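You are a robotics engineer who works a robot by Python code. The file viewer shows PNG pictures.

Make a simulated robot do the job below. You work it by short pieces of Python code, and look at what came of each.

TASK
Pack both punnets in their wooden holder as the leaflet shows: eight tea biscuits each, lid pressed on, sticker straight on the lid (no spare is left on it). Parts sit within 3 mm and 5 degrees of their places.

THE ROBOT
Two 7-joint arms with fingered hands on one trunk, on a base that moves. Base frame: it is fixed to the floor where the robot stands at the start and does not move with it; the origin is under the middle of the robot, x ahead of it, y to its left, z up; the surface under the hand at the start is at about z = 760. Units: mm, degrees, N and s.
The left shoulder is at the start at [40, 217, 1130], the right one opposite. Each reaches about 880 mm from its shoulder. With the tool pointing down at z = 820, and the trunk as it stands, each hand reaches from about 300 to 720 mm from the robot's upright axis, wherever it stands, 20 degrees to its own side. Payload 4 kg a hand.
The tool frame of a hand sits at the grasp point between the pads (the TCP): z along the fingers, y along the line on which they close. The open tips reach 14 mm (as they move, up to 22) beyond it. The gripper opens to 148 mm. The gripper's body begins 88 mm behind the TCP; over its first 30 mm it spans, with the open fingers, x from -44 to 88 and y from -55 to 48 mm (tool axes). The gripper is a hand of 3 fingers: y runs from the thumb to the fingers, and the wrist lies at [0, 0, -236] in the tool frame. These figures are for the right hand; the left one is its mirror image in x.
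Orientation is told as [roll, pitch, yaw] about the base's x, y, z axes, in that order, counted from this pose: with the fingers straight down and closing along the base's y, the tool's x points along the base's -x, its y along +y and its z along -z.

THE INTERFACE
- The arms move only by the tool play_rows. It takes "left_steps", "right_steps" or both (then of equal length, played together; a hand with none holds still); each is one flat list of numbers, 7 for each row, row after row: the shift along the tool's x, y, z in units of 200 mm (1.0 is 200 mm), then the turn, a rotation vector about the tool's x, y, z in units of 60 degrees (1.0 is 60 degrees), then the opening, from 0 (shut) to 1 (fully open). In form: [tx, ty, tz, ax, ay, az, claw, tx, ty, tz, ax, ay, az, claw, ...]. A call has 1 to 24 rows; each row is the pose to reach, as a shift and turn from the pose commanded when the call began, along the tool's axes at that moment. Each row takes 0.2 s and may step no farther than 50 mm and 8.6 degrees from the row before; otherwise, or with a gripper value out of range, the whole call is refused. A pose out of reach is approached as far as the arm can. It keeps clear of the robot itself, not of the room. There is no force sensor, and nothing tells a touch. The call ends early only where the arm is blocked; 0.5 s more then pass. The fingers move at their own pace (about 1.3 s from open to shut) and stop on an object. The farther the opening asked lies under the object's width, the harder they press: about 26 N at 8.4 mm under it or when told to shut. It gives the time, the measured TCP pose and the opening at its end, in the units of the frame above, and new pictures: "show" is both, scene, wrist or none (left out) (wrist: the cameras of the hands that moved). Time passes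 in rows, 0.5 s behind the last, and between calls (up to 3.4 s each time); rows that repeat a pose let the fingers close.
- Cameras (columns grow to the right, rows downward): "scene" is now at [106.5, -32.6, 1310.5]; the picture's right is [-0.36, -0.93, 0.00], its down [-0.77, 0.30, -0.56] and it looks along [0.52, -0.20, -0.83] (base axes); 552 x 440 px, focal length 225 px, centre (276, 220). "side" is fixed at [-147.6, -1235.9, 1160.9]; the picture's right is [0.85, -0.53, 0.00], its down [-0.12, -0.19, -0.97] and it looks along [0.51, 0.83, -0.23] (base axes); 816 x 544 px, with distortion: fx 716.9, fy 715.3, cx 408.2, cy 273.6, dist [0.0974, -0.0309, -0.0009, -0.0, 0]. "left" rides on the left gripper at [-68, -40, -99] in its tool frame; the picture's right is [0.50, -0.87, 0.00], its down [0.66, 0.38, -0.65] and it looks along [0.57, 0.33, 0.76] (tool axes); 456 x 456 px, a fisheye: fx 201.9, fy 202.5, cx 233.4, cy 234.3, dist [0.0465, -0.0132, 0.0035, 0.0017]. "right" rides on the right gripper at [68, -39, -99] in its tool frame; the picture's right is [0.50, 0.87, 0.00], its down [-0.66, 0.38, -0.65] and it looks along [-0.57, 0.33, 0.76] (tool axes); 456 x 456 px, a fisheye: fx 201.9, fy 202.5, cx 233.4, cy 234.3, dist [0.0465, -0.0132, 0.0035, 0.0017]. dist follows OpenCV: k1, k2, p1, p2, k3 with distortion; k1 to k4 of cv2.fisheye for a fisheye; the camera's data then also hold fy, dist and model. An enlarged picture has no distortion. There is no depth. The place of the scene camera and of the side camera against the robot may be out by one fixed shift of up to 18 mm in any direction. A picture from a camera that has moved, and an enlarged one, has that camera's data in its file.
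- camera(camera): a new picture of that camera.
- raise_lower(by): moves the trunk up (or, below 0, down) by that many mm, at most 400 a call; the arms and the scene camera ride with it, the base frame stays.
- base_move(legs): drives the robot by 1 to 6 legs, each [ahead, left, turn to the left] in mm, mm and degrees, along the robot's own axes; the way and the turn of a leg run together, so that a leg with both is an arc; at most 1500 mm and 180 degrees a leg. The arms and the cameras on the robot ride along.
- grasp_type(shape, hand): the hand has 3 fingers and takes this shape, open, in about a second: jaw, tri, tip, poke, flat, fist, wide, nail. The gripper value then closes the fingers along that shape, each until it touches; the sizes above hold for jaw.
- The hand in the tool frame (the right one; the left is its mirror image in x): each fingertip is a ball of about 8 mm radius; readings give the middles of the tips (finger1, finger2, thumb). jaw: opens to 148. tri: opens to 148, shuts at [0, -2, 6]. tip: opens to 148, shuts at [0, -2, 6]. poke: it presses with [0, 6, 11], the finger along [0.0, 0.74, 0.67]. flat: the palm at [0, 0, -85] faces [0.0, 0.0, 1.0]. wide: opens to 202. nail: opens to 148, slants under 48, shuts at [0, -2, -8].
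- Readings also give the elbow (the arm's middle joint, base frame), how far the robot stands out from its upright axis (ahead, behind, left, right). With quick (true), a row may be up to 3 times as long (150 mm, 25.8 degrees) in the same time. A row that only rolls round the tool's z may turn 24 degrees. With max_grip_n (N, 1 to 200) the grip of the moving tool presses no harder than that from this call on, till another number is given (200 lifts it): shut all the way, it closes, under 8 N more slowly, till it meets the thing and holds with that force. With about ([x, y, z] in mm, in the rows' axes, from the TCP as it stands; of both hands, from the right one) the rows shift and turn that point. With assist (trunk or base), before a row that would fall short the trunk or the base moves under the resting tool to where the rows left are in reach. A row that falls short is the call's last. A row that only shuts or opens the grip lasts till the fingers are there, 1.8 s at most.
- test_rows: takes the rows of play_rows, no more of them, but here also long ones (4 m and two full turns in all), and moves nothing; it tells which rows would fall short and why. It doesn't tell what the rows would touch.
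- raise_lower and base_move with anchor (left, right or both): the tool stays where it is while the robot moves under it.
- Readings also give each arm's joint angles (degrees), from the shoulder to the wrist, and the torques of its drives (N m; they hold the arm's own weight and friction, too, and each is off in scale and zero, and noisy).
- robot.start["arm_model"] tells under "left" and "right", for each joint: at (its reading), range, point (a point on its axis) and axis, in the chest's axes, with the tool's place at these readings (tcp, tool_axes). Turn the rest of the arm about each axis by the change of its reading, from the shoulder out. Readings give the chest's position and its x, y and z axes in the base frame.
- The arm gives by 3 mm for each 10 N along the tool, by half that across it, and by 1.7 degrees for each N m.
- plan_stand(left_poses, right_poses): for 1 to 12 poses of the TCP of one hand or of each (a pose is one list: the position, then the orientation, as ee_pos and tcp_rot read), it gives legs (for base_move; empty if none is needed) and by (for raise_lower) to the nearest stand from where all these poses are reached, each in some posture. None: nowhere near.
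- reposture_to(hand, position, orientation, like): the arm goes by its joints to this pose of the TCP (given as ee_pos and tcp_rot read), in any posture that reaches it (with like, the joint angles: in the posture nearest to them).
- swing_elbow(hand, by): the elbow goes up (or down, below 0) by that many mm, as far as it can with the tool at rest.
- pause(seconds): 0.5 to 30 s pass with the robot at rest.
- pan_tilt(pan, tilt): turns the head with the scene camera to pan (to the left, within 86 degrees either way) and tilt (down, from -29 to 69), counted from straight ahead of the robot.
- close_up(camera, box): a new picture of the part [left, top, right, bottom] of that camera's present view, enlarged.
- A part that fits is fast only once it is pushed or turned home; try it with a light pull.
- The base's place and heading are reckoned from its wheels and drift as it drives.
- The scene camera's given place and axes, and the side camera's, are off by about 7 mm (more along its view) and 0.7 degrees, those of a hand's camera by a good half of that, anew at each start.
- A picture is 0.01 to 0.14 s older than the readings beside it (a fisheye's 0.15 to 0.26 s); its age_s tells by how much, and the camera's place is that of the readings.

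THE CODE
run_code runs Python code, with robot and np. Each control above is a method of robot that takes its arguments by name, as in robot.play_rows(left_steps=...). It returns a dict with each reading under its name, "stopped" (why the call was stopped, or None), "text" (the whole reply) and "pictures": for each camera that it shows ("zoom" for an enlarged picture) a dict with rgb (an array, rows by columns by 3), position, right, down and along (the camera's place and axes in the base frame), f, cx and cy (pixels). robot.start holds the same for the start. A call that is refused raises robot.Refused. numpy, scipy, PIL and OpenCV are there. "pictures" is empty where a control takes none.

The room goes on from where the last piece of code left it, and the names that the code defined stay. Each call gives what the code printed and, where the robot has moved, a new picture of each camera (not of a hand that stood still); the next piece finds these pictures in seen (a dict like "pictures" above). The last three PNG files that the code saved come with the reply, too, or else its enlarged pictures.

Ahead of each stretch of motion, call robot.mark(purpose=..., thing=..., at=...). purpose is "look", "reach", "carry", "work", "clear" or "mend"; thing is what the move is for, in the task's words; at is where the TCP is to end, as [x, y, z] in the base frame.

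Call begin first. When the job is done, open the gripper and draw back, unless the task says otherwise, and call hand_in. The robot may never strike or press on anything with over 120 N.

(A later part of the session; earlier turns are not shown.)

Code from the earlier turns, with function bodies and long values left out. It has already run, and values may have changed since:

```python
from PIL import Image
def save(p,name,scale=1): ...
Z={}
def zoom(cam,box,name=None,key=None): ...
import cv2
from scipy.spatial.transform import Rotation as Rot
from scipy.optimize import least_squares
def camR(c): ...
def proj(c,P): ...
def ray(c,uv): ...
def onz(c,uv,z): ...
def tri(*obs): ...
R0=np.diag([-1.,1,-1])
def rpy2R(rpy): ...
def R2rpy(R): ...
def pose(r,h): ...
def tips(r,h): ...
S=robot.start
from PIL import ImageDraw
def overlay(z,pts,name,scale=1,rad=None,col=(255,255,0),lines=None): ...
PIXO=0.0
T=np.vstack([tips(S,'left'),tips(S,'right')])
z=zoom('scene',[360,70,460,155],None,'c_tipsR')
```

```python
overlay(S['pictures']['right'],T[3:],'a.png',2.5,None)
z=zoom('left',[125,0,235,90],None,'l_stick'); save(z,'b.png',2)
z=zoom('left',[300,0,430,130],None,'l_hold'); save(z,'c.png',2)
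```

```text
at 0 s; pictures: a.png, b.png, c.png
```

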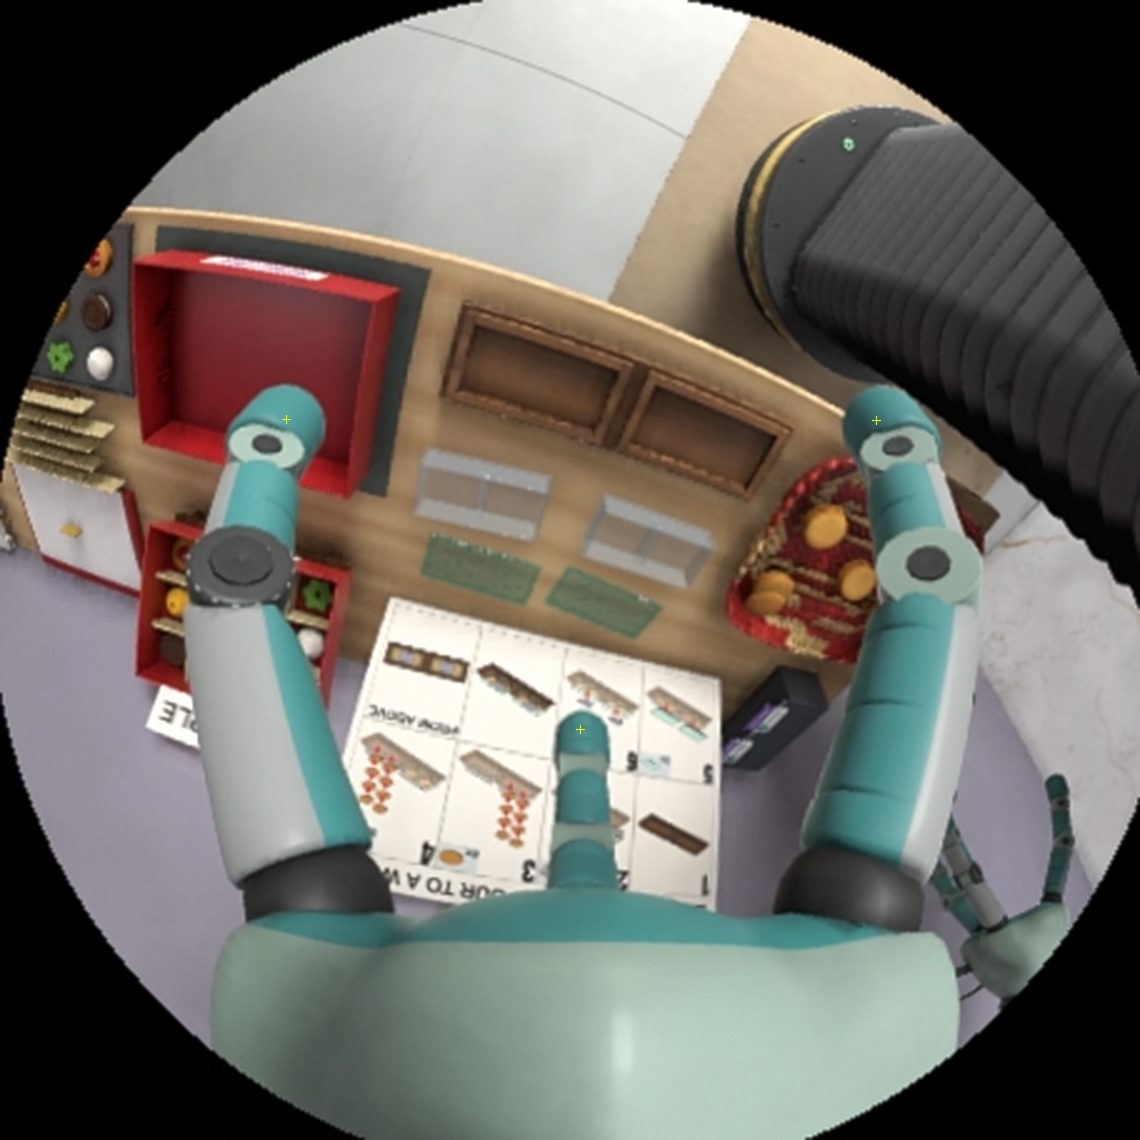

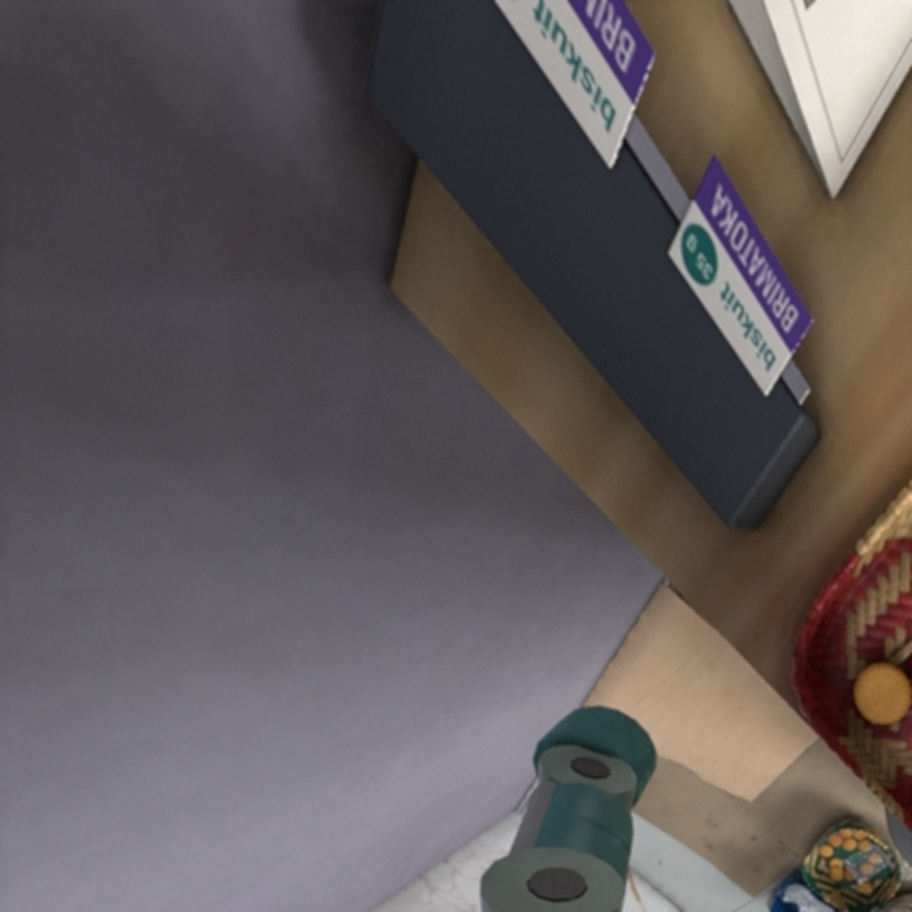

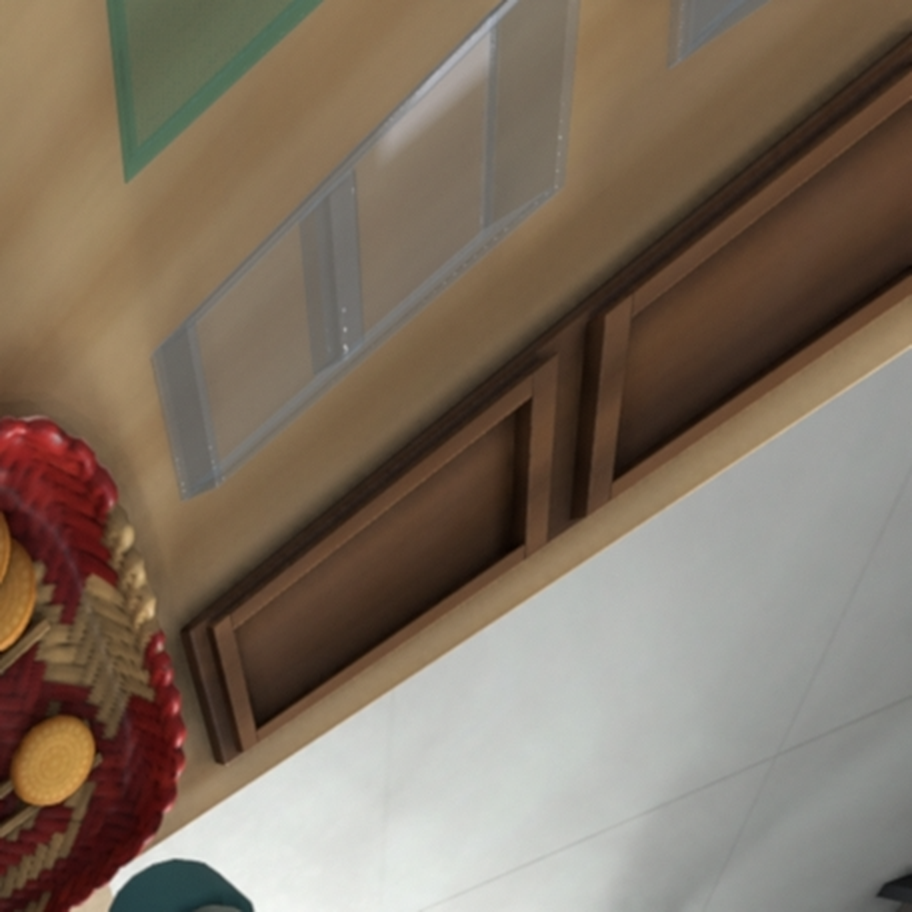

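```python
for k in Z: Z[k]['cam']={'s':'side','c':'scene','l':'left','r':'right'}[k[0]]
for k,v in S['pictures'].items(): Z['0'+k]=dict(v,cam=k)
OBS=[]  # (picture key, point name, uv, sigma px)
def add(key,scale,sig=1.0,**kw):
    for n,uv in kw.items(): OBS.append((key,n,np.array(uv,float)/scale,sig))
add('c_parts',2,Anl=(430,779),Anr=(733,612),Afr=(598,480),Afl=(305,630),Bnl=(761,594),Bnr=(1025,447),Bfr=(886,330),Bfl=(627,463),P2nr=(807,214),RBfl=(850,70))
add('c_pl',2,P1nl=(326,691),P1nr=(704,524),P1fr=(581,393),P1fl=(212,551),P2nl=(860,444),P2fr=(1020,169),P2fl=(719,329),L1nl=(124,492),L1nr=(510,376),L1fr=(422,250),L1fl=(49,356),L2nl=(558,319),L2nr=(884,186),L2fr=(769,80),L2fl=(449,206),P1bnl=(323,768),P2bnl=(838,525))
add('r_parts',2,Anl=(813,396),Anr=(531,281),Afr=(462,447),Afl=(721,537),Bnl=(498,268),Bnr=(163,135),Bfr=(128,333),Bfl=(432,437),P1nl=(650,633),P1fl=(598,709),P1fr=(398,648),P2nl=(337,528),P2fr=(74,566),P2fl=(309,620),L1nl=(549,741),L1nr=(374,665),L1fr=(327,733),L1fl=(496,800),L2nl=(323,666),L2nr=(110,601),L2fr=(90,681),L2fl=(292,739),P1bnr=(440,531),P1bnl=(639,601))
add('s_parts',1,Anl=(24,222),Anr=(203,292),Afr=(318,256),Afl=(139,193),Bnl=(223,301),Bnr=(441,388),Bfr=(556,342),Bfl=(338,265),RBfl=(816,251))
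OBS.pop()
add('s_p1',1,P1nl=(75,161),P1nr=(452,290),P1fr=(650,236),P1fl=(272,113),L1fl=(630,128),L1nr=(762,310),P1bnr=(452,436),P1bnl=(77,296),P2nl=(644,358),Afr=(303,417),Bfl=(356,437))
add('s_p2',1,P2nl=(61,207),P2nr=(485,327),P2fr=(631,268),P2fl=(213,152),L1fr=(335,127),L2fl=(421,134),P2bnl=(61,332))
add('l_hold',2,1.5,Anl=(243,752),Anr=(548,540),Afr=(558,354),Afl=(212,626),Bnl=(587,515),Bfl=(606,312),L1nl=(127,181),P1bnl=(181,499),P2bnl=(670,68))
add('l_stick',2,1.5,S1nl=(767,394),S1nr=(814,321),S1fr=(714,156),S1fl=(668,254),S2nl=(611,167),S2nr=(655,57),LFnl=(835,196))
add('c_tipsL',2,S1nl=(645,672),S1nr=(752,629),S1fr=(686,527),S1fl=(580,566),S2nl=(552,520),S2nr=(656,481),S2fr=(597,388),S2fl=(494,425),LFnl=(853,647))
add('s_stick',1,S1nl=(305,234),S1nr=(413,260),S1fr=(584,224),S1fl=(478,198),S2nl=(556,182),S2nr=(661,207),LFnl=(629,504))
KNOWN={}
for n,P in zip(['tL1','tL2','tLt','tR1','tR2','tRt'],T): KNOWN[n]=(P,1.0)
Z['s_tips']['cam']='side'
add('s_tips',1.5,3,tL2=(102,434),tLt=(477,450),tR1=(531,527),tRt=(1113,559),tR2=(1043,495))
add('c_tipsL',2,4,tL2=(222,712),tLt=(884,266))
add('c_tipsR',2,4,tR2=(220,295),tR1=(757,725))
CAL={k:np.zeros(6) for k in ['scene','side','left','right']}
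PRI={'scene':[12,12,14,.7,.7,.7],'side':[12,12,14,.7,.7,.7],'left':[2.5,2.5,3.5,.35,.35,.35],'right':[2.5,2.5,3.5,.35,.35,.35]}
def cor(c,cal=None):
    e=(cal or CAL)[c['cam']]; R=camR(c); R2=R@Rot.from_rotvec(np.radians(e[3:])).as_matrix()
    d=dict(c); d['position']=c['position']+R@e[:3]; d['right'],d['down'],d['along']=R2.T
    if 'dpose' in c and cal is None: d['position']=d['position']+c['dpose']
    return d
PT={}
def bundle(extra=None,verbose=True):
    names=sorted({o[1] for o in OBS}); cams=list(CAL)
    for n in names:
        if n not in PT:
            PT[n]=KNOWN[n][0].copy() if n in KNOWN else tri(*[(cor(Z[k]),uv) for k,m,uv,s in OBS if m==n])[0]
    keys=sorted({o[0] for o in OBS}); idx={n:i for i,n in enumerate(names)}
    grp={k:([idx[o[1]] for o in OBS if o[0]==k],np.array([o[2] for o in OBS if o[0]==k]),np.array([o[3] for o in OBS if o[0]==k])) for k in keys}
    x0=np.concatenate([CAL[c] for c in cams]+[PT[n] for n in names])
    def f(x):
        cal={c:x[6*i:6*i+6] for i,c in enumerate(cams)}; P=x[24:].reshape(-1,3); r=[]
        for k in keys:
            ii,uv,s=grp[k]; r.append(((proj(cor(Z[k],cal),P[ii])-uv)/s[:,None]).ravel())
        for c in cams: r.append(cal[c]/np.array(PRI[c]))
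        for n in names:
            if n in KNOWN: r.append((P[idx[n]]-KNOWN[n][0])/KNOWN[n][1])
        if extra: r.append(np.array(extra({n:P[idx[n]] for n in names})))
        return np.concatenate(r)
    s=least_squares(f,x0,loss='soft_l1',f_scale=1.5)
    for i,c in enumerate(cams): CAL[c]=s.x[6*i:6*i+6]
    for n in names: PT[n]=s.x[24+3*idx[n]:27+3*idx[n]]
    cov=np.linalg.inv(s.jac.T@s.jac); sd=np.sqrt(np.diag(cov))
    if verbose:
        for i,c in enumerate(cams): print(c,CAL[c],sd[6*i:6*i+6])
        for k,n,uv,sg in OBS:
            e=proj(cor(Z[k]),PT[n])[0]-uv
            if np.linalg.norm(e)>2.5*sg: print('  res',k,n,e)
    return {n:sd[24+3*idx[n]:27+3*idx[n]] for n in names}
def flat(P):
    r=[]
    for g in (['Anl','Anr','Afr','Afl','Bnl','Bnr','Bfr','Bfl'],['P1nl','P1nr','P1fr','P1fl','P2nl','P2nr','P2fr','P2fl'],['L1nl','L1nr','L1fr','L1fl','L2nl','L2nr','L2fr','L2fl'],['P1bnl','P1bnr','P2bnl'],['S1nl','S1nr','S1fr','S1fl','S2nl','S2nr','S2fr','S2fl']):
        z=np.array([P[n][2] for n in g]); r+=list((z-z.mean())/0.4)
    return r
sd=bundle(flat)
for n in PT: print(n,PT[n],sd[n])
def rect(pre):
    a,b,c,d=[PT[pre+s] for s in ('nl','nr','fr','fl')]
    u=(a-b+d-c)/2; v=(d-a+c-b)/2
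    return dict(c=(a+b+c+d)/4,L=np.linalg.norm(u),W=np.linalg.norm(v),yawL=np.degrees(np.arctan2(-u[0],u[1])),yawW=np.degrees(np.arctan2(v[1],v[0])))
for p in ['A','B','P1','P2','L1','L2','S1','S2']: print(p,rect(p))
```

```text
code9:52: RuntimeWarning: invalid value encountered in sqrt
  cov=np.linalg.inv(s.jac.T@s.jac); sd=np.sqrt(np.diag(cov))
scene [36.17 46.89 14.29  4.46 -2.46  1.07] [3.78 4.33 2.37 0.48 0.4  0.23]
side [ -3.45  31.76 -12.61   1.37   1.12  -2.59] [4.45 4.26 6.42 0.23 0.25 0.33]
left [ -3.95   3.79 -19.37   1.24  -1.89  -1.33] [2.89 2.39 3.4  0.51 0.3  0.39]
right [ 6.25 -1.34  1.59 -2.62 -1.48 -1.48] [3.13 2.16 1.79 0.42 0.41 0.33]
  res c_parts Anr [ 1.61 -2.19]
  res c_parts Bnl [ 2.6  -1.04]
  res c_parts Bnr [ 5.91 -0.63]
  res c_pl L1fr [-0.15  3.32]
  res c_pl L1fl [-0.18  3.4 ]
  res c_pl L2fl [-0.32  3.63]
  res r_parts Anl [ 1.74 -1.87]
  res r_parts Bfr [3.11 0.41]
  res s_parts Bfr [0.66 3.  ]
  res s_p1 L1nr [ 0.16 -2.63]
  res c_tipsL S2fr [  -0.11 -985.37]
  res s_tips tLt [-4.23 11.76]
  res s_tips tR2 [-0.31 13.86]
  res c_tipsL tL2 [ -2.83 -30.02]
  res c_tipsL tLt [-6.57 -7.84]
  res c_tipsR tR1 [  2.58 -35.73]
Afl [ 446.32 -236.94  781.1 ] [2.44 1.47 2.03]
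Afr [ 470.75 -367.1   782.68] [2.47 1.48 2.05]
Anl [ 372.49 -250.44  779.57] [2.25 1.22 2.09]
Anr [ 397.1  -381.13  780.04] [2.37 1.42 2.05]
Bfl [ 473.51 -381.06  782.48] [2.5  1.51 2.05]
Bfr [ 498.44 -511.52  782.02] [2.86 2.01 2.2 ]
Bnl [ 399.56 -394.79  779.85] [2.4  1.49 2.06]
Bnr [ 423.79 -526.11  780.01] [2.62 1.93 2.04]
L1fl [ 665.27 -218.39  782.35] [3.26 2.08 2.74]
L1fr [ 667.55 -335.34  782.26] [3.3  2.13 2.72]
L1nl [ 604.77 -219.42  781.95] [2.79 1.81 2.69]
L1nr [ 608.83 -337.2   779.59] [2.99 1.9  2.54]
L2fl [ 683.02 -350.78  782.76] [3.41 2.22 2.79]
L2fr [ 704.38 -469.14  782.19] [4.34 2.73 2.75]
L2nl [ 624.91 -359.31  782.03] [3.13 2.03 2.71]
L2nr [ 643.15 -475.07  781.99] [3.54 2.39 2.72]
LFnl [678.93 -73.79 779.81] [3.54 2.46 2.91]
P1bnl [ 503.21 -235.62  766.18] [2.59 1.46 2.2 ]
P1bnr [ 522.36 -346.86  765.93] [2.83 1.82 2.25]
P1fl [ 557.35 -227.3   799.09] [2.59 1.56 2.22]
P1fr [ 574.96 -340.15  799.71] [2.72 1.74 2.26]
P1nl [ 500.66 -235.99  796.86] [2.37 1.35 2.06]
P1nr [ 518.5  -348.73  797.57] [2.48 1.53 2.09]
P2bnl [ 530.53 -399.03  766.34] [2.83 1.73 2.24]
P2fl [ 583.45 -386.2   799.76] [2.8  1.84 2.29]
P2fr [ 612.04 -497.42  800.73] [3.13 2.25 2.4 ]
P2nl [ 527.9  -399.24  797.13] [2.59 1.67 2.11]
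P2nr [ 557.41 -509.55  798.57] [2.96 2.13 2.2 ]
RBfl [-3.20e+08  2.95e+08  2.65e+08] [nan nan nan]
S1fl [684.45   3.09 836.33] [3.46 2.68 2.8 ]
S1fr [690.58 -32.69 836.55] [3.4  2.54 2.81]
S1nl [628.44  -8.97 833.97] [3.09 2.35 2.55]
S1nr [635.5  -44.19 834.35] [3.03 2.23 2.55]
S2fl [776.78  20.73 836.2 ] [5.15 3.33 2.81]
S2fr [-9.11e+08  1.26e+08  8.36e+02] [ nan  nan 2.81]
S2nl [710.61   8.47 837.45] [3.66 2.87 2.96]
S2nr [716.42 -27.25 837.85] [3.59 2.71 2.96]
tL2 [ 381.82   32.38 1050.76] [0.96 1.   1.  ]
tLt [ 453.29  -91.14 1051.37] [0.95 1.16 0.97]
tR1 [ 302.49 -406.08 1060.13] [0.87 1.02 1.33]
tR2 [ 444.76 -406.95 1063.36] [0.86 0.93 1.01]
tRt [ 373.93 -530.56 1063.49] [1.09 1.03 1.18]
A {'c': array([ 421.66, -308.9 ,  780.85]), 'L': np.float64(132.7090403774611), 'W': np.float64(75.0389508869412), 'yawL': np.float64(10.64597493008611), 'yawW': np.float64(10.571290338919049)}
B {'c': array([ 448.82, -453.37,  781.09]), 'L': np.float64(133.17444424980175), 'W': np.float64(75.67783897344589), 'yawL': np.float64(10.636504404934355), 'yawW': np.float64(10.787716106758177)}
P1 {'c': array([ 537.87, -288.04,  798.31]), 'L': np.float64(114.18409105295213), 'W': np.float64(57.269848931875025), 'yawL': np.float64(8.929361507945435), 'yawW': np.float64(8.67520182535285)}
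P2 {'c': array([ 570.2 , -448.1 ,  799.04]), 'L': np.float64(114.51998606994553), 'W': np.float64(56.559865334048396), 'yawL': np.float64(14.694813786445904), 'yawW': np.float64(12.867337652996044)}
L1 {'c': array([ 636.61, -277.59,  781.54]), 'L': np.float64(117.41495734607386), 'W': np.float64(59.64395562597988), 'yawL': np.float64(1.547857859139957), 'yawW': np.float64(1.3866279658026235)}
L2 {'c': array([ 663.86, -413.58,  782.24]), 'L': np.float64(118.72797909770982), 'W': np.float64(60.105496072883724), 'yawL': np.float64(9.601956974226164), 'yawW': np.float64(6.906016265590312)}
S1 {'c': array([659.74, -20.69, 835.3 ]), 'L': np.float64(36.1053001949729), 'W': np.float64(56.82751866776672), 'yawL': np.float64(10.522767610058844), 'yawW': np.float64(11.969793366085295)}
S2 {'c': array([-2.28e+08,  3.15e+07,  8.37e+02]), 'L': np.float64(459762844.9618411), 'W': np.float64(459762791.7386213), 'yawL': np.float64(-97.87529603530253), 'yawW': np.float64(172.12469701184338)}
at 0 s; pictures: none, as the robot has not moved
```

```python
OBS=[o for o in OBS if o[1] not in('RBfl','S2fr','S2fl')]
PT={}; CAL={k:np.zeros(6) for k in CAL}
def flat(P):
    r=[]
    for g in (['Anl','Anr','Afr','Afl','Bnl','Bnr','Bfr','Bfl'],['P1nl','P1nr','P1fr','P1fl','P2nl','P2nr','P2fr','P2fl'],['L1nl','L1nr','L1fr','L1fl','L2nl','L2nr','L2fr','L2fl'],['P1bnl','P1bnr','P2bnl'],['S1nl','S1nr','S1fr','S1fl','S2nl','S2nr']):
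        z=np.array([P[n][2] for n in g]); r+=list((z-z.mean())/0.4)
    return r
sd=bundle(flat)
for n in PT: print(n,PT[n],sd[n])
for p in ['A','B','P1','P2','L1','L2','S1']: print(p,{k:np.round(v,1).tolist() for k,v in rect(p).items()})
```

```text
scene [16.35  8.09  3.3  -0.16  0.23  0.59] [2.4  1.68 1.68 0.17 0.23 0.14]
side [ 5.84  5.56 -2.48 -0.14  0.16  0.  ] [2.96 2.16 4.92 0.11 0.16 0.13]
left [ 0.26 -0.89 -3.81 -0.02 -0.33  0.02] [1.81 1.46 1.9  0.25 0.18 0.21]
right [-0.18  0.18  0.5   0.06  0.08 -0.08] [1.63 1.64 1.44 0.22 0.2  0.18]
Afl [ 426.66 -240.84  781.95] [1.21 1.08 1.41]
Afr [ 449.67 -371.17  782.26] [1.22 1.18 1.39]
Anl [ 354.77 -253.54  782.25] [1.13 1.04 1.4 ]
Anr [ 377.7  -384.75  782.34] [1.19 1.16 1.4 ]
Bfl [ 452.16 -385.23  782.09] [1.23 1.21 1.39]
Bfr [ 475.08 -515.2   782.27] [1.46 1.58 1.41]
Bnl [ 380.14 -398.28  782.22] [1.21 1.2  1.4 ]
Bnr [ 403.32 -528.54  781.99] [1.38 1.55 1.41]
L1fl [ 639.43 -223.93  771.74] [1.78 1.39 1.59]
L1fr [ 641.1  -339.96  771.71] [1.78 1.47 1.58]
L1nl [ 582.72 -224.76  771.64] [1.57 1.26 1.6 ]
L1nr [ 584.38 -341.2   771.43] [1.55 1.35 1.53]
L2fl [ 655.84 -355.49  771.65] [1.84 1.53 1.58]
L2fr [ 671.88 -470.85  771.64] [2.12 1.87 1.62]
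L2nl [ 600.14 -363.92  771.62] [1.74 1.48 1.61]
L2nr [ 615.74 -478.67  771.66] [1.88 1.78 1.61]
LFnl [652.37 -81.27 768.65] [2.   1.6  1.71]
P1bnl [ 481.46 -239.54  763.64] [1.27 1.1  1.48]
P1bnr [ 498.93 -351.35  763.23] [1.47 1.48 1.53]
P1fl [ 536.15 -231.29  793.33] [1.36 1.14 1.4 ]
P1fr [ 552.49 -344.16  793.46] [1.41 1.27 1.4 ]
P1nl [ 481.24 -239.15  793.48] [1.2  1.06 1.37]
P1nr [ 497.81 -352.01  793.68] [1.25 1.19 1.37]
P2bnl [ 506.63 -403.4   763.52] [1.38 1.32 1.49]
P2fl [ 560.31 -390.12  793.34] [1.46 1.37 1.4 ]
P2fr [ 586.96 -500.82  793.36] [1.67 1.68 1.42]
P2nl [ 506.28 -402.81  793.25] [1.31 1.29 1.37]
P2nr [ 533.86 -512.89  793.78] [1.58 1.68 1.4 ]
S1fl [660.65  -5.45 823.91] [2.06 1.73 1.57]
S1fr [666.78 -40.63 823.78] [2.02 1.64 1.55]
S1nl [607.09 -15.52 823.81] [1.81 1.58 1.51]
S1nr [614.03 -50.32 823.75] [1.78 1.5  1.5 ]
S2nl [685.67  -0.94 823.95] [2.19 1.8  1.6 ]
S2nr [691.64 -35.84 823.9 ] [2.15 1.71 1.58]
tL2 [ 381.88   33.27 1051.07] [0.9  0.98 0.85]
tLt [ 453.09  -90.86 1051.14] [0.87 1.   0.81]
tR1 [ 302.59 -406.94 1062.43] [0.83 0.89 0.77]
tR2 [ 444.66 -406.34 1062.87] [0.89 1.1  0.77]
tRt [ 373.43 -530.32 1062.3 ] [0.93 0.96 0.79]
A {'c': [402.2, -312.6, 782.2], 'L': 132.8, 'W': 73.1, 'yawL': 10.0, 'yawW': 10.4}
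B {'c': [427.7, -456.8, 782.1], 'L': 132.1, 'W': 73.1, 'yawL': 10.0, 'yawW': 10.4}
P1 {'c': [516.9, -291.7, 793.5], 'L': 114.1, 'W': 55.4, 'yawL': 8.3, 'yawW': 8.2}
P2 {'c': [546.9, -451.7, 793.4], 'L': 113.7, 'W': 55.0, 'yawL': 13.8, 'yawW': 13.0}
L1 {'c': [611.9, -282.5, 771.6], 'L': 116.2, 'W': 56.7, 'yawL': 0.8, 'yawW': 1.0}
L2 {'c': [635.9, -417.2, 771.6], 'L': 116.1, 'W': 56.5, 'yawL': 7.8, 'yawW': 8.3}
S1 {'c': [637.1, -28.0, 823.8], 'L': 35.6, 'W': 54.1, 'yawL': 10.6, 'yawW': 10.5}
at 0 s; pictures: none, as the robot has not moved
```

```python
C=lambda k: cor(Z[k])
def t2(*a): 
    P,r=tri(*[(C(k),np.array(uv)/s) for k,s,uv in a]); return P,r
print('A inner far-left top',t2(('c_parts',2,(340,630)),('s_parts',1,(137,198))))
print('A inner far-left floor',t2(('c_parts',2,(345,642)),('s_parts',1,(137,213))))
print('B inner far-left floor',t2(('c_parts',2,(664,476)),('s_parts',1,(338,287))))
print('divider far top',t2(('c_pl',2,(411,497)),('s_p1',1,(436,211))))
print('divider near top',t2(('c_pl',2,(506,620)),('s_p1',1,(270,259))))
print('divider near bottom',t2(('c_pl',2,(501,668)),('s_p1',1,(270,340))))
print('leaflet top-left',t2(('0scene',1,(186,50)),('0side',1,(472,157))))
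print('leaflet top-right',t2(('0scene',1,(321,36)),('0side',1,(668,172))))
print('leaflet bot-right',t2(('0scene',1,(325,136)),('0side',1,(622,352))))
print('redbox far-left top',t2(('c_parts',2,(850,70)),('0side',1,(589,352))))
print('redbox near-left top',t2(('0right',2.5,(399,287)),('0side',1,(510,382))))
print('stick box near-left top',t2(('c_tipsL',2,(480,785)),('s_stick',1,(90,210))))
print('stick box near-right top',t2(('c_tipsL',2,(690,700)),('s_stick',1,(285,255))))
print('stick box far-left top',t2(('c_tipsL',2,(313,462)),('s_stick',1,(600,110))))
print('rail near-left top',t2(('c_tipsL',2,(692,682)),('s_stick',1,(297,254))))
print('rail near-right top',t2(('c_tipsL',2,(716,677)),('s_stick',1,(318,259))))
print('table far-left',onz(C('l_stick'),np.array((391,286))/2,763), 'wall',onz(C('l_stick'),np.array((418,155))/2,763))
piles={'a':((147,222),(402,186),(104,335)),'b':((261,207),(464,254),(181,305)),'c':((322,98),(800,281),(224,147)),'d':((393,196),(517,327),(283,280)),'e':((321,294),(259,305),(226,367)),'f':((220,368),(95,264),(170,418))}
for k,(a,b,c) in piles.items(): print(k,t2(('c_basket',1,a),('s_basket2',1,b),('l_basket',1,c)))
save(zoom('scene',[190,195,282,268],None,'c_b2'),'a.png',2)
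save(zoom('scene',[190,225,282,298],None,'c_b3'),'b.png',2)
```

```text
A inner far-left top (array([ 420.29, -251.46,  783.27]), array([0.45, 0.45]))
A inner far-left floor (array([ 419.14, -253.6 ,  776.18]), array([0.6, 0.6]))
B inner far-left floor (array([ 443.82, -397.49,  776.9 ]), array([0.69, 0.69]))
divider far top (array([ 539.3 , -288.99,  786.47]), array([0.38, 0.38]))
divider near top (array([ 493.29, -294.67,  784.95]), array([0.23, 0.23]))
divider near bottom (array([ 492.84, -294.97,  767.4 ]), array([0.7, 0.7]))
leaflet top-left (array([ 738.63,  -76.27, 1073.76]), array([20.5, 20.5]))
leaflet top-right (array([ 818.16, -475.46, 1051.88]), array([2.31, 2.31]))
leaflet bot-right (array([ 721.79, -493.71,  770.7 ]), array([0.16, 0.16]))
redbox far-left top (array([ 581.64, -557.49,  816.22]), array([0.58, 0.58]))
redbox near-left top (array([ 408.28, -581.46,  811.98]), array([8.5, 8.5]))
stick box near-left top (array([581.61,  38.71, 822.07]), array([0.14, 0.14]))
stick box near-right top (array([594.43, -26.13, 821.76]), array([1.04, 1.04]))
stick box far-left top (array([744.76,  67.9 , 822.47]), array([0.02, 0.02]))
rail near-left top (array([597.83, -27.98, 823.16]), array([0.61, 0.61]))
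rail near-right top (array([598.34, -35.35, 822.93]), array([0.04, 0.04]))
table far-left [754.67 141.24 763.  ] wall [765.2   85.64 763.  ]
a (array([452.07,  14.82, 785.02]), array([0.27, 0.41, 0.56]))
b (array([436.41, -62.92, 782.6 ]), array([0.55, 0.81, 1.13]))
c (array([ 516.91, -134.51,  779.61]), array([0.21, 0.8 , 0.93]))
d (array([ 408.77, -152.31,  785.92]), array([0.86, 0.73, 0.92]))
e (array([357.51, -81.41, 781.99]), array([1.78, 1.39, 1.51]))
f (array([333.67,  -4.98, 779.87]), array([2.51, 2.24, 0.8 ]))
at 0 s; pictures: a.png, b.png
```

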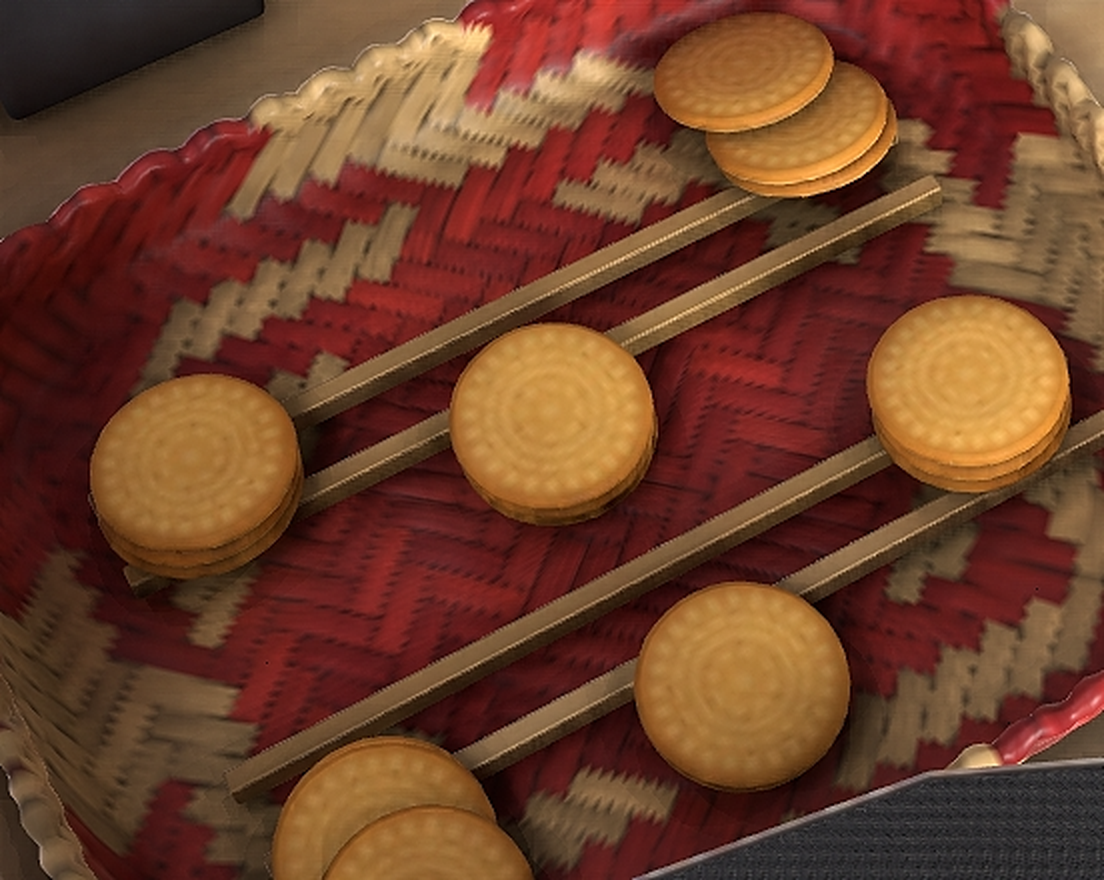

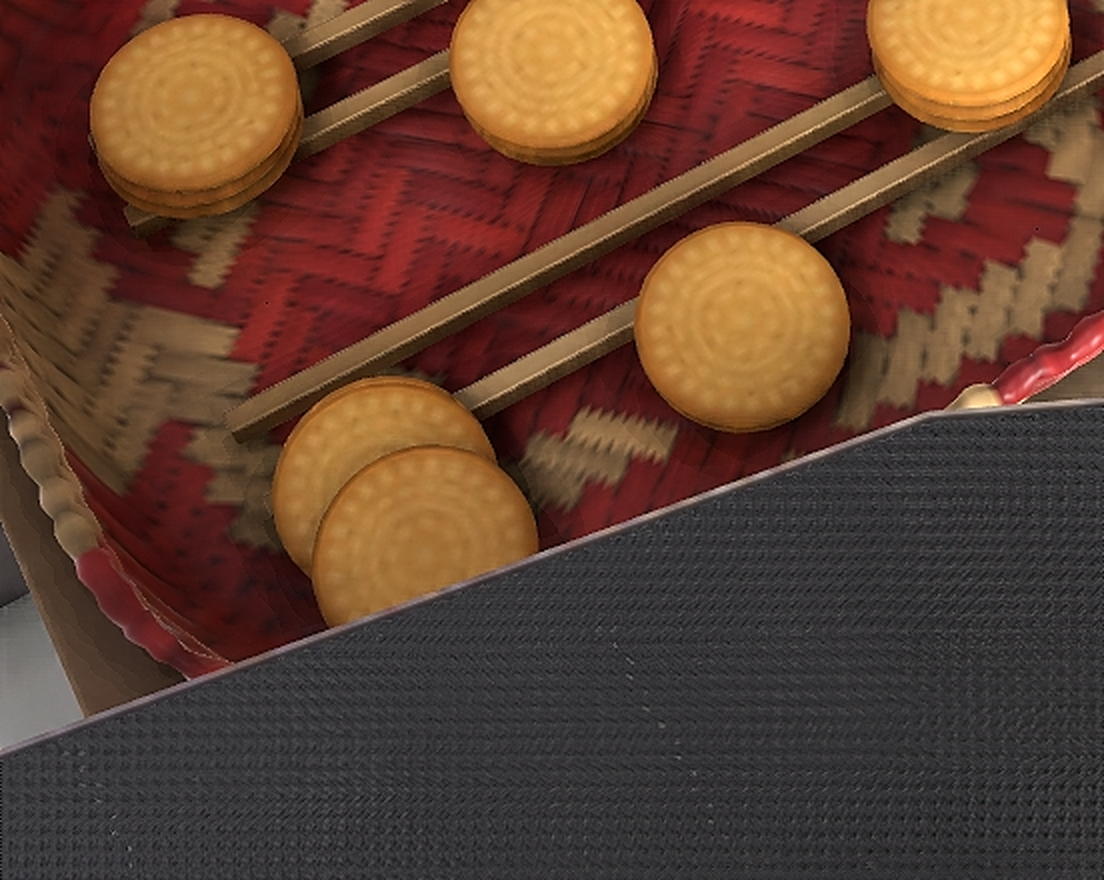

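```python
def ps(poses):
    r=robot.plan_stand(right_poses=poses); print(r['text'])
ps([[505,-294,790,0,0,98],[535,-454,790,0,0,103],[390,-315,803,0,0,100],[416,-459,803,0,0,100]])
ps([[600,-283,777,0,0,91]])
ps([[624,-419,777,0,0,98]])
ps([[452,15,780,0,0,100],[334,-5,780,0,0,100],[357,-81,780,0,0,100],[517,-134,780,0,0,100]])
ps([[642,-57,829,0,0,10]])
ps([[720,-42,829,0,0,10]])
ps([[720,-42,829,0,0,10],[624,-419,777,0,0,98],[334,-5,780,0,0,100],[390,-315,803,0,0,100]])
# bellows top and table edge
print(t2(('0scene',1,(295,257)),('0side',1,(224,200))))
for uv in [(295,257),(325,270),(148,305),(352,302)]: print(uv,onz(C('0scene'),uv,1010))
for uv in [(490,878),(1104,515)]: print('edge',onz(C('c_parts'),np.array(uv)/2,763))
zoom('side',[130,130,330,400],'a.png')
```

```text
legs: [[0.0, 0.0, 15.0]]
by: 0.0
legs: [[0.0, 0.0, 15.0]]
by: -100.0
legs: [[75.0, -150.0, 0.0], [0.0, 0.0, 15.0]]
by: 0.0
legs: []
by: 0.0
legs: [[0.0, 0.0, 30.0]]
by: 0.0
legs: [[0.0, 0.0, 60.0]]
by: 0.0
legs: [[75.0, 0.0, 0.0], [0.0, 0.0, 15.0]]
by: -200.0
(array([ 210.97, -120.11, 1008.51]), array([1.38, 1.38]))
(295, 257) [ 211.82 -120.19 1010.  ]
(325, 270) [ 179.09 -150.34 1010.  ]
(148, 305) [ 220.16   78.09 1010.  ]
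(352, 302) [ 129.07 -161.6  1010.  ]
edge [ 322.66 -262.53  763.  ]
edge [ 375.18 -552.34  763.  ]
at 0 s; pictures: scene, side, a.png
```

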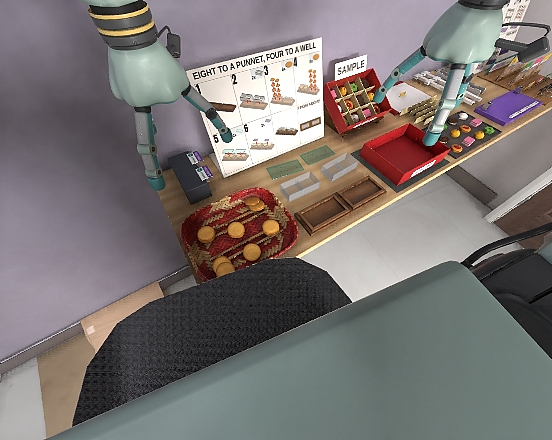

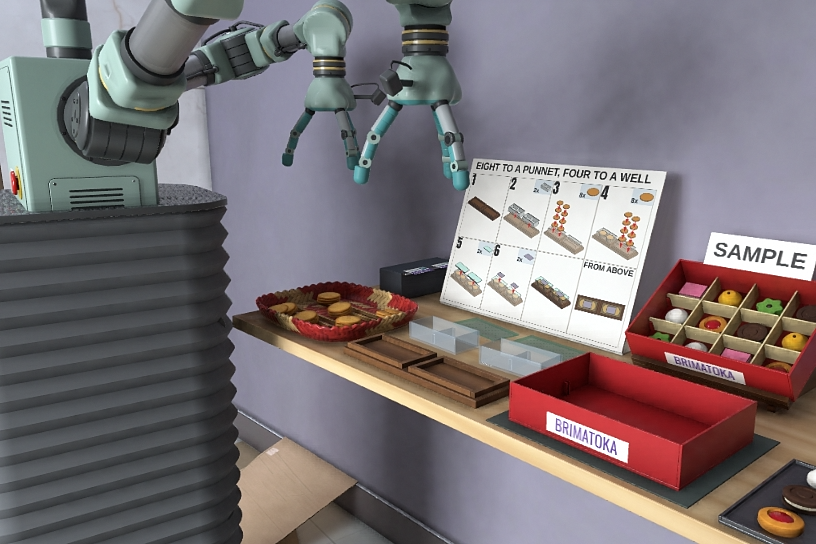

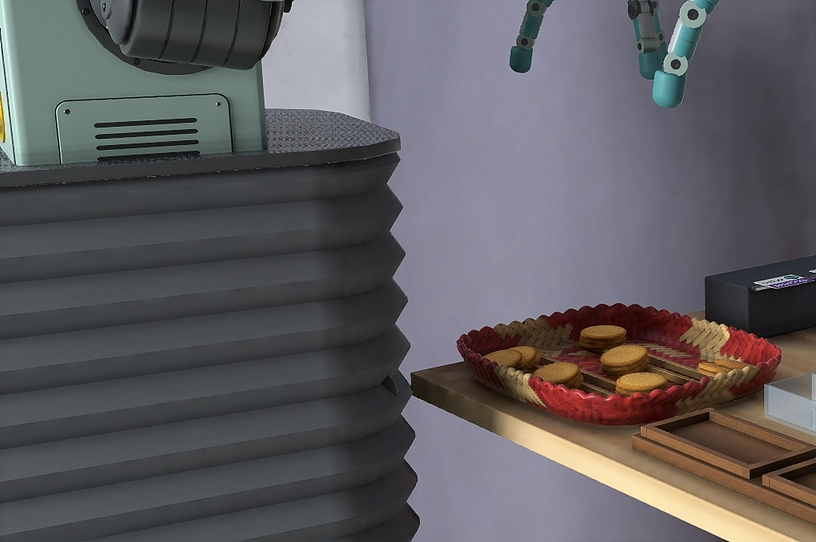

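```python
from scipy.spatial.transform import Slerp
AM=S['arm_model']
def fk(h,q):
    m=AM[h]; R=np.eye(3); t=np.zeros(3); pts=[]
    for i in range(7):
        a=np.array(m['axis'][i]); a=a/np.linalg.norm(a); p=np.array(m['point'][i])
        pts.append(R@p+t)
        Ri=Rot.from_rotvec(a*np.radians(q[i]-m['at'][i])).as_matrix()
        t=R@(p-Ri@p)+t; R=R@Ri
    return R@np.array(m['tcp'])+t, R@np.array(m['tool_axes']).T, pts
def ik(h,p,R,q0,chest,head,margin=6):
    Rc=Rot.from_euler('z',head,degrees=True).as_matrix(); pc=Rc.T@(np.array(p)-chest); Rt=Rc.T@R
    lo,hi=np.array(AM[h]['range']).T; lo=lo+margin; hi=hi-margin
    def f(q):
        a,B,_=fk(h,q); return np.concatenate([a-pc,200*Rot.from_matrix(B.T@Rt).as_rotvec(),0.003*(q-q0)])
    s=least_squares(f,np.clip(q0,lo+.1,hi-.1),bounds=(lo,hi)); return s.x,np.linalg.norm(s.fun[:6])
q0=np.array(AM['right']['at'])
tests={'P1':([505,-294,785],98),'P2':([535,-454,785],103),'A':([390,-315,803],100),'B':([416,-459,803],100),'L1':([600,-283,777],91),'L2':([624,-419,777],98),'a':([452,15,780],100),'f':([334,-5,780],100),'c':([517,-134,780],100),'S1':([642,-57,829],10),'S2':([720,-42,829],10),'S2up':([720,-42,880],10)}
for head,dz in [(0,0),(20,-60),(25,-60),(30,-60),(25,-120)]:
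    print('turn',head,'dz',dz)
    for k,(p,y) in tests.items():
        q,e=ik('right',p,rpy2R([0,0,y]),q0,np.array([4.7,-1.4,1132.7+dz]),head)
        print('  ',k,np.round(q),round(e,1),'elbow z',round(fk('right',q)[2][3][2]+1132.7+dz))
```

```text
turn 0 dz 0
   P1 [-60. 141.  22. 106. -85.  38.  28.] 46.6 elbow z 1253
   P2 [-60. 141.   6.  86. -53.  37. -18.] 37.1 elbow z 1248
   A [ -60.  133.   25.  121. -106.   52.   40.] 0.0 elbow z 1236
   B [-56. 119.  21. 102. -95.  59.   1.] 0.0 elbow z 1212
   L1 [-60. 141.  24.  99. -79.  34.  29.] 102.9 elbow z 1253
   L2 [-60. 141.  13.  85. -59.  33.  -4.] 94.3 elbow z 1250
   a [ -60.  141.   40.  129. -104.   31.   68.] 196.0 elbow z 1260
   f [ -60.  141.   38.  138. -106.   33.   73.] 167.2 elbow z 1259
   c [-60. 141.  33. 117. -96.  35.  48.] 124.5 elbow z 1257
   S1 [-60. 141.  42. 109. -89.  34. 131.] 196.8 elbow z 1260
   S2 [-60. 141.  42. 104. -87.  30. 129.] 246.1 elbow z 1260
   S2up [-60. 141.  47. 102. -86.  35. 126.] 226.8 elbow z 1262
turn 20 dz -60
   P1 [ -40.  114.   14.  113. -101.   67.   26.] 0.0 elbow z 1169
   P2 [ -20.  102.   -4.   90. -100.   78.  -16.] 0.0 elbow z 1128
   A [  -3.  113.  -25.  136. -110.   63.   35.] 0.0 elbow z 1203
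   B [ 13. 118. -52. 114. -89.  55.  -3.] 0.0 elbow z 1221
   L1 [-58. 123.  27.  90. -87.  66.  19.] 0.0 elbow z 1159
   L2 [-60. 116.  25.  70. -82.  72. -17.] 0.0 elbow z 1133
   a [ -60.  141.   41.  125. -100.   50.   73.] 64.2 elbow z 1200
   f [ -60.  141.   42.  138. -103.   50.   84.] 65.0 elbow z 1200
   c [-60. 136.  33. 113. -96.  59.  48.] 0.0 elbow z 1188
   S1 [-60. 141.  39.  92. -82.  61. 121.] 47.4 elbow z 1199
   S2 [-60. 141.  37.  86. -77.  53. 116.] 90.6 elbow z 1198
   S2up [-60. 141.  44.  81. -81.  64. 111.] 77.6 elbow z 1201
turn 25 dz -60
   P1 [ -22.  105.   -2.  116. -107.   73.   25.] 0.0 elbow z 1148
   P2 [  1. 107. -35.  92. -89.  67. -15.] 0.0 elbow z 1164
   A [   9.  117.  -43.  138. -108.   57.   36.] 1.1 elbow z 1222
   B [ 21. 122. -65. 115. -86.  51.  -4.] 0.0 elbow z 1234
   L1 [-51. 116.  20.  94. -92.  67.  20.] 0.0 elbow z 1156
   L2 [-48. 108.  16.  74. -88.  74. -16.] 0.0 elbow z 1129
   a [ -60.  141.   39.  125. -102.   53.   76.] 39.8 elbow z 1199
   f [ -60.  141.   40.  138. -103.   52.   88.] 51.7 elbow z 1200
   c [-55. 129.  28. 117. -99.  60.  50.] 0.0 elbow z 1187
   S1 [-60. 141.  36.  88. -80.  66. 117.] 18.5 elbow z 1198
   S2 [-60. 141.  33.  81. -74.  58. 112.] 61.0 elbow z 1197
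   S2up [-60. 141.  41.  76. -79.  71. 107.] 48.2 elbow z 1200
turn 30 dz -60
   P1 [  -4.  111.  -28.  119. -102.   62.   28.] 0.0 elbow z 1184
   P2 [ 12. 112. -54.  94. -81.  59. -17.] 0.0 elbow z 1186
   A [  21.  121.  -58.  138. -106.   55.   33.] 6.2 elbow z 1229
   B [ 29. 126. -77. 116. -84.  49.  -7.] 0.0 elbow z 1240
   L1 [-38. 108.  10.  97. -98.  71.  21.] 0.0 elbow z 1143
   L2 [   3.   87.  -11.   76. -122.   99.  -22.] 0.0 elbow z 1048
   a [ -60.  141.   37.  126. -103.   56.   81.] 16.5 elbow z 1198
   f [ -60.  141.   38.  138. -103.   54.   91.] 43.7 elbow z 1199
   c [ -50.  122.   22.  120. -103.   62.   52.] 0.0 elbow z 1182
   S1 [-59. 138.  33.  87. -80.  70. 116.] 0.0 elbow z 1194
   S2 [-60. 141.  28.  76. -70.  63. 107.] 33.5 elbow z 1195
   S2up [-60. 141.  36.  69. -77.  77. 101.] 20.8 elbow z 1198
turn 25 dz -120
   P1 [  -9.  109.   -6.  117. -103.   81.   19.] 0.0 elbow z 1119
   P2 [  8. 112. -35.  93. -89.  76. -20.] 0.0 elbow z 1131
   A [ 19. 123. -40. 138. -98.  66.  25.] 1.3 elbow z 1188
   B [ 28. 127. -62. 115. -85.  64. -12.] 0.0 elbow z 1189
   L1 [-40. 116.  18.  95. -92.  77.  16.] 0.0 elbow z 1121
   L2 [-36. 109.  11.  75. -92.  84. -19.] 0.0 elbow z 1093
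   a [-60. 141.  51. 123. -99.  69.  69.] 16.9 elbow z 1144
   f [-60. 141.  55. 138. -98.  69.  84.] 32.0 elbow z 1146
   c [-46. 128.  28. 117. -94.  68.  44.] 0.0 elbow z 1157
   S1 [-60. 141.  45.  82. -86.  83. 110.] 3.5 elbow z 1142
   S2 [-60. 141.  42.  75. -80.  73. 106.] 46.6 elbow z 1140
   S2up [-60. 141.  50.  70. -87.  86. 101.] 40.5 elbow z 1144
at 0 s; pictures: none, as the robot has not moved
```

```python
q1=np.array([110,40,-110,100,-100,100,0.])
for head,dz in [(0,0),(0,-80),(15,-80),(20,-80),(25,-80)]:
    print('turn',head,'dz',dz)
    for k,(p,y) in tests.items():
        q,e=ik('right',p,rpy2R([0,0,y]),q1,np.array([4.7,-1.4,1132.7+dz]),head)
        print('  ',k,np.round(q),round(e,1),'elbow',np.round(fk('right',q)[2][3]+[4.7,-1.4,1132.7+dz]))
```

```text
turn 0 dz 0
   P1 [  91.   47. -113.   95. -114.   80.   17.] 0.0 elbow [ 310. -464. 1125.]
   P2 [  91.   54. -116.   71. -103.   80.  -20.] 0.0 elbow [ 278. -494. 1123.]
   A [  95.   62. -116.  121. -123.   84.   26.] 0.0 elbow [ 235. -527. 1135.]
   B [ 100.   73. -120.  102. -115.   82.   -5.] 0.0 elbow [ 174. -557. 1139.]
   L1 [  88.   33. -111.   65. -105.   82.    6.] 0.0 elbow [ 361. -392. 1108.]
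   L2 [  84.   34. -111.   37.  -98.   86.  -32.] 0.0 elbow [ 356. -397. 1089.]
   a [  85.   10. -105.   94. -122.   89.   50.] 0.0 elbow [ 403. -249. 1092.]
   f [  79.   14. -102.  120. -137.   99.   68.] 0.0 elbow [ 395. -274. 1059.]
   c [  88.   27. -109.   91. -116.   84.   30.] 0.0 elbow [ 377. -357. 1110.]
   S1 [  88.    2. -106.   39. -106.   94.   89.] 0.0 elbow [ 405. -197. 1113.]
   S2 [  84.  -10.  -92.   11. -118.   90.   74.] 38.9 elbow [ 393. -126. 1093.]
   S2up [  89.  -10.  -97.   11. -113.   96.   72.] 36.8 elbow [ 394. -125. 1121.]
turn 0 dz -80
   P1 [ 101.   48. -113.   98. -110.   89.   13.] 0.0 elbow [ 300. -471. 1091.]
   P2 [ 102.   55. -117.   75. -105.   90.  -23.] 0.0 elbow [ 267. -501. 1085.]
   A [ 107.   64. -114.  124. -117.   94.   20.] 0.0 elbow [ 222. -531. 1093.]
   B [ 111.   74. -119.  104. -116.   97.  -11.] 0.0 elbow [ 160. -561. 1082.]
   L1 [  97.   35. -112.   69. -104.   90.    4.] 0.0 elbow [ 355. -401. 1077.]
   L2 [  94.   37. -114.   44. -100.   93.  -31.] 0.0 elbow [ 349. -413. 1061.]
   a [  94.   11. -103.   97. -115.   93.   48.] 0.0 elbow [ 403. -254. 1073.]
   f [  90.   14.  -98.  124. -125.  100.   69.] 0.0 elbow [ 402. -274. 1049.]
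   c [  97.   28. -108.   94. -111.   90.   28.] 0.0 elbow [ 373. -364. 1083.]
   S1 [  96.    2. -107.   42. -105.  102.   86.] 0.0 elbow [ 404. -203. 1084.]
   S2 [  92.  -10. -102.   11. -108.   98.   70.] 36.7 elbow [ 395. -125. 1057.]
   S2up [  97.  -10. -104.   11. -107.  103.   68.] 38.6 elbow [ 393. -126. 1084.]
turn 15 dz -80
   P1 [ 106.   72. -117.  110. -117.   93.   16.] 0.0 elbow [ 178. -555. 1077.]
   P2 [ 109.   81. -119.   88. -116.   97.  -22.] 0.0 elbow [ 124. -573. 1065.]
   A [ 109.   88. -112.  134. -125.  106.   17.] 0.0 elbow [  80. -581. 1052.]
   B [ 101.  100. -101.  113. -127.  110.  -18.] 0.0 elbow [   6. -581. 1037.]
   L1 [ 101.   59. -115.   86. -109.   89.   13.] 0.0 elbow [ 250. -515. 1081.]
   L2 [ 101.   64. -118.   66. -104.   91.  -21.] 0.0 elbow [ 224. -532. 1074.]
   a [  94.   29. -102.  111. -119.   94.   59.] 0.0 elbow [ 373. -367. 1069.]
   f [  88.   28.  -96.  135. -128.  104.   80.] 0.0 elbow [ 375. -363. 1039.]
   c [  99.   49. -110.  109. -115.   90.   36.] 0.0 elbow [ 297. -475. 1083.]
   S1 [  98.   29. -103.   69. -112.  101.  102.] 0.0 elbow [ 371. -369. 1089.]
   S2 [  93.    6. -112.   14. -102.  107.   67.] 0.0 elbow [ 406. -228. 1061.]
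   S2up [  97.    5. -110.   11. -108.  114.   62.] 2.0 elbow [ 404. -222. 1087.]
turn 20 dz -80
   P1 [ 108.   80. -116.  114. -120.   97.   16.] 0.0 elbow [ 128. -572. 1065.]
   P2 [ 107.   90. -113.   90. -121.  102.  -24.] 0.0 elbow [  71. -582. 1048.]
   A [ 106.   97. -107.  137. -128.  110.   14.] 0.0 elbow [  27. -582. 1037.]
   B [  95.  108.  -96.  114. -127.  109.  -19.] 0.0 elbow [ -45. -573. 1040.]
   L1 [ 104.   67. -117.   91. -111.   91.   14.] 0.0 elbow [ 206. -542. 1077.]
   L2 [ 105.   72. -120.   70. -108.   92.  -19.] 0.0 elbow [ 175. -556. 1071.]
   a [  94.   35. -103.  116. -120.   95.   62.] 0.0 elbow [ 355. -403. 1068.]
   f [  64.   30.  -67.  138. -158.  147.   52.] 3.5 elbow [ 341. -375.  915.]
   c [ 100.   57. -111.  113. -116.   91.   38.] 0.0 elbow [ 262. -506. 1081.]
   S1 [  98.   37. -103.   76. -113.  102.  105.] 0.0 elbow [ 346. -415. 1088.]
   S2 [  97.   22. -109.   39. -105.  102.   83.] 0.0 elbow [ 387. -327. 1082.]
   S2up [ 101.   21. -111.   36. -105.  108.   79.] 0.0 elbow [ 386. -320. 1110.]
turn 25 dz -80
   P1 [ 107.   89. -114.  117. -124.  102.   13.] 0.0 elbow [  76. -581. 1049.]
   P2 [ 101.   98. -105.   93. -125.  105.  -26.] 0.0 elbow [  20. -582. 1038.]
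   A [  79.  105.  -84.  138. -123.  102.   16.] 2.0 elbow [ -25. -577. 1066.]
   B [  90.  116.  -92.  116. -125.  107.  -19.] 0.0 elbow [ -93. -558. 1049.]
   L1 [ 106.   75. -117.   95. -115.   93.   14.] 0.0 elbow [ 157. -563. 1070.]
   L2 [ 107.   81. -119.   74. -113.   95.  -20.] 0.0 elbow [ 123. -573. 1061.]
   a [  94.   42. -103.  120. -121.   95.   65.] 0.0 elbow [ 332. -437. 1067.]
   f [  61.   34.  -64.  138. -158.  150.   51.] 15.6 elbow [ 326. -397.  910.]
   c [ 102.   64. -113.  117. -118.   92.   40.] 0.0 elbow [ 222. -533. 1078.]
   S1 [  99.   45. -103.   81. -115.  102.  108.] 0.0 elbow [ 315. -456. 1086.]
   S2 [  98.   32. -108.   50. -107.  101.   90.] 0.0 elbow [ 361. -388. 1087.]
   S2up [ 103.   31. -110.   48. -107.  107.   86.] 0.0 elbow [ 360. -382. 1116.]
at 0 s; pictures: none, as the robot has not moved
```

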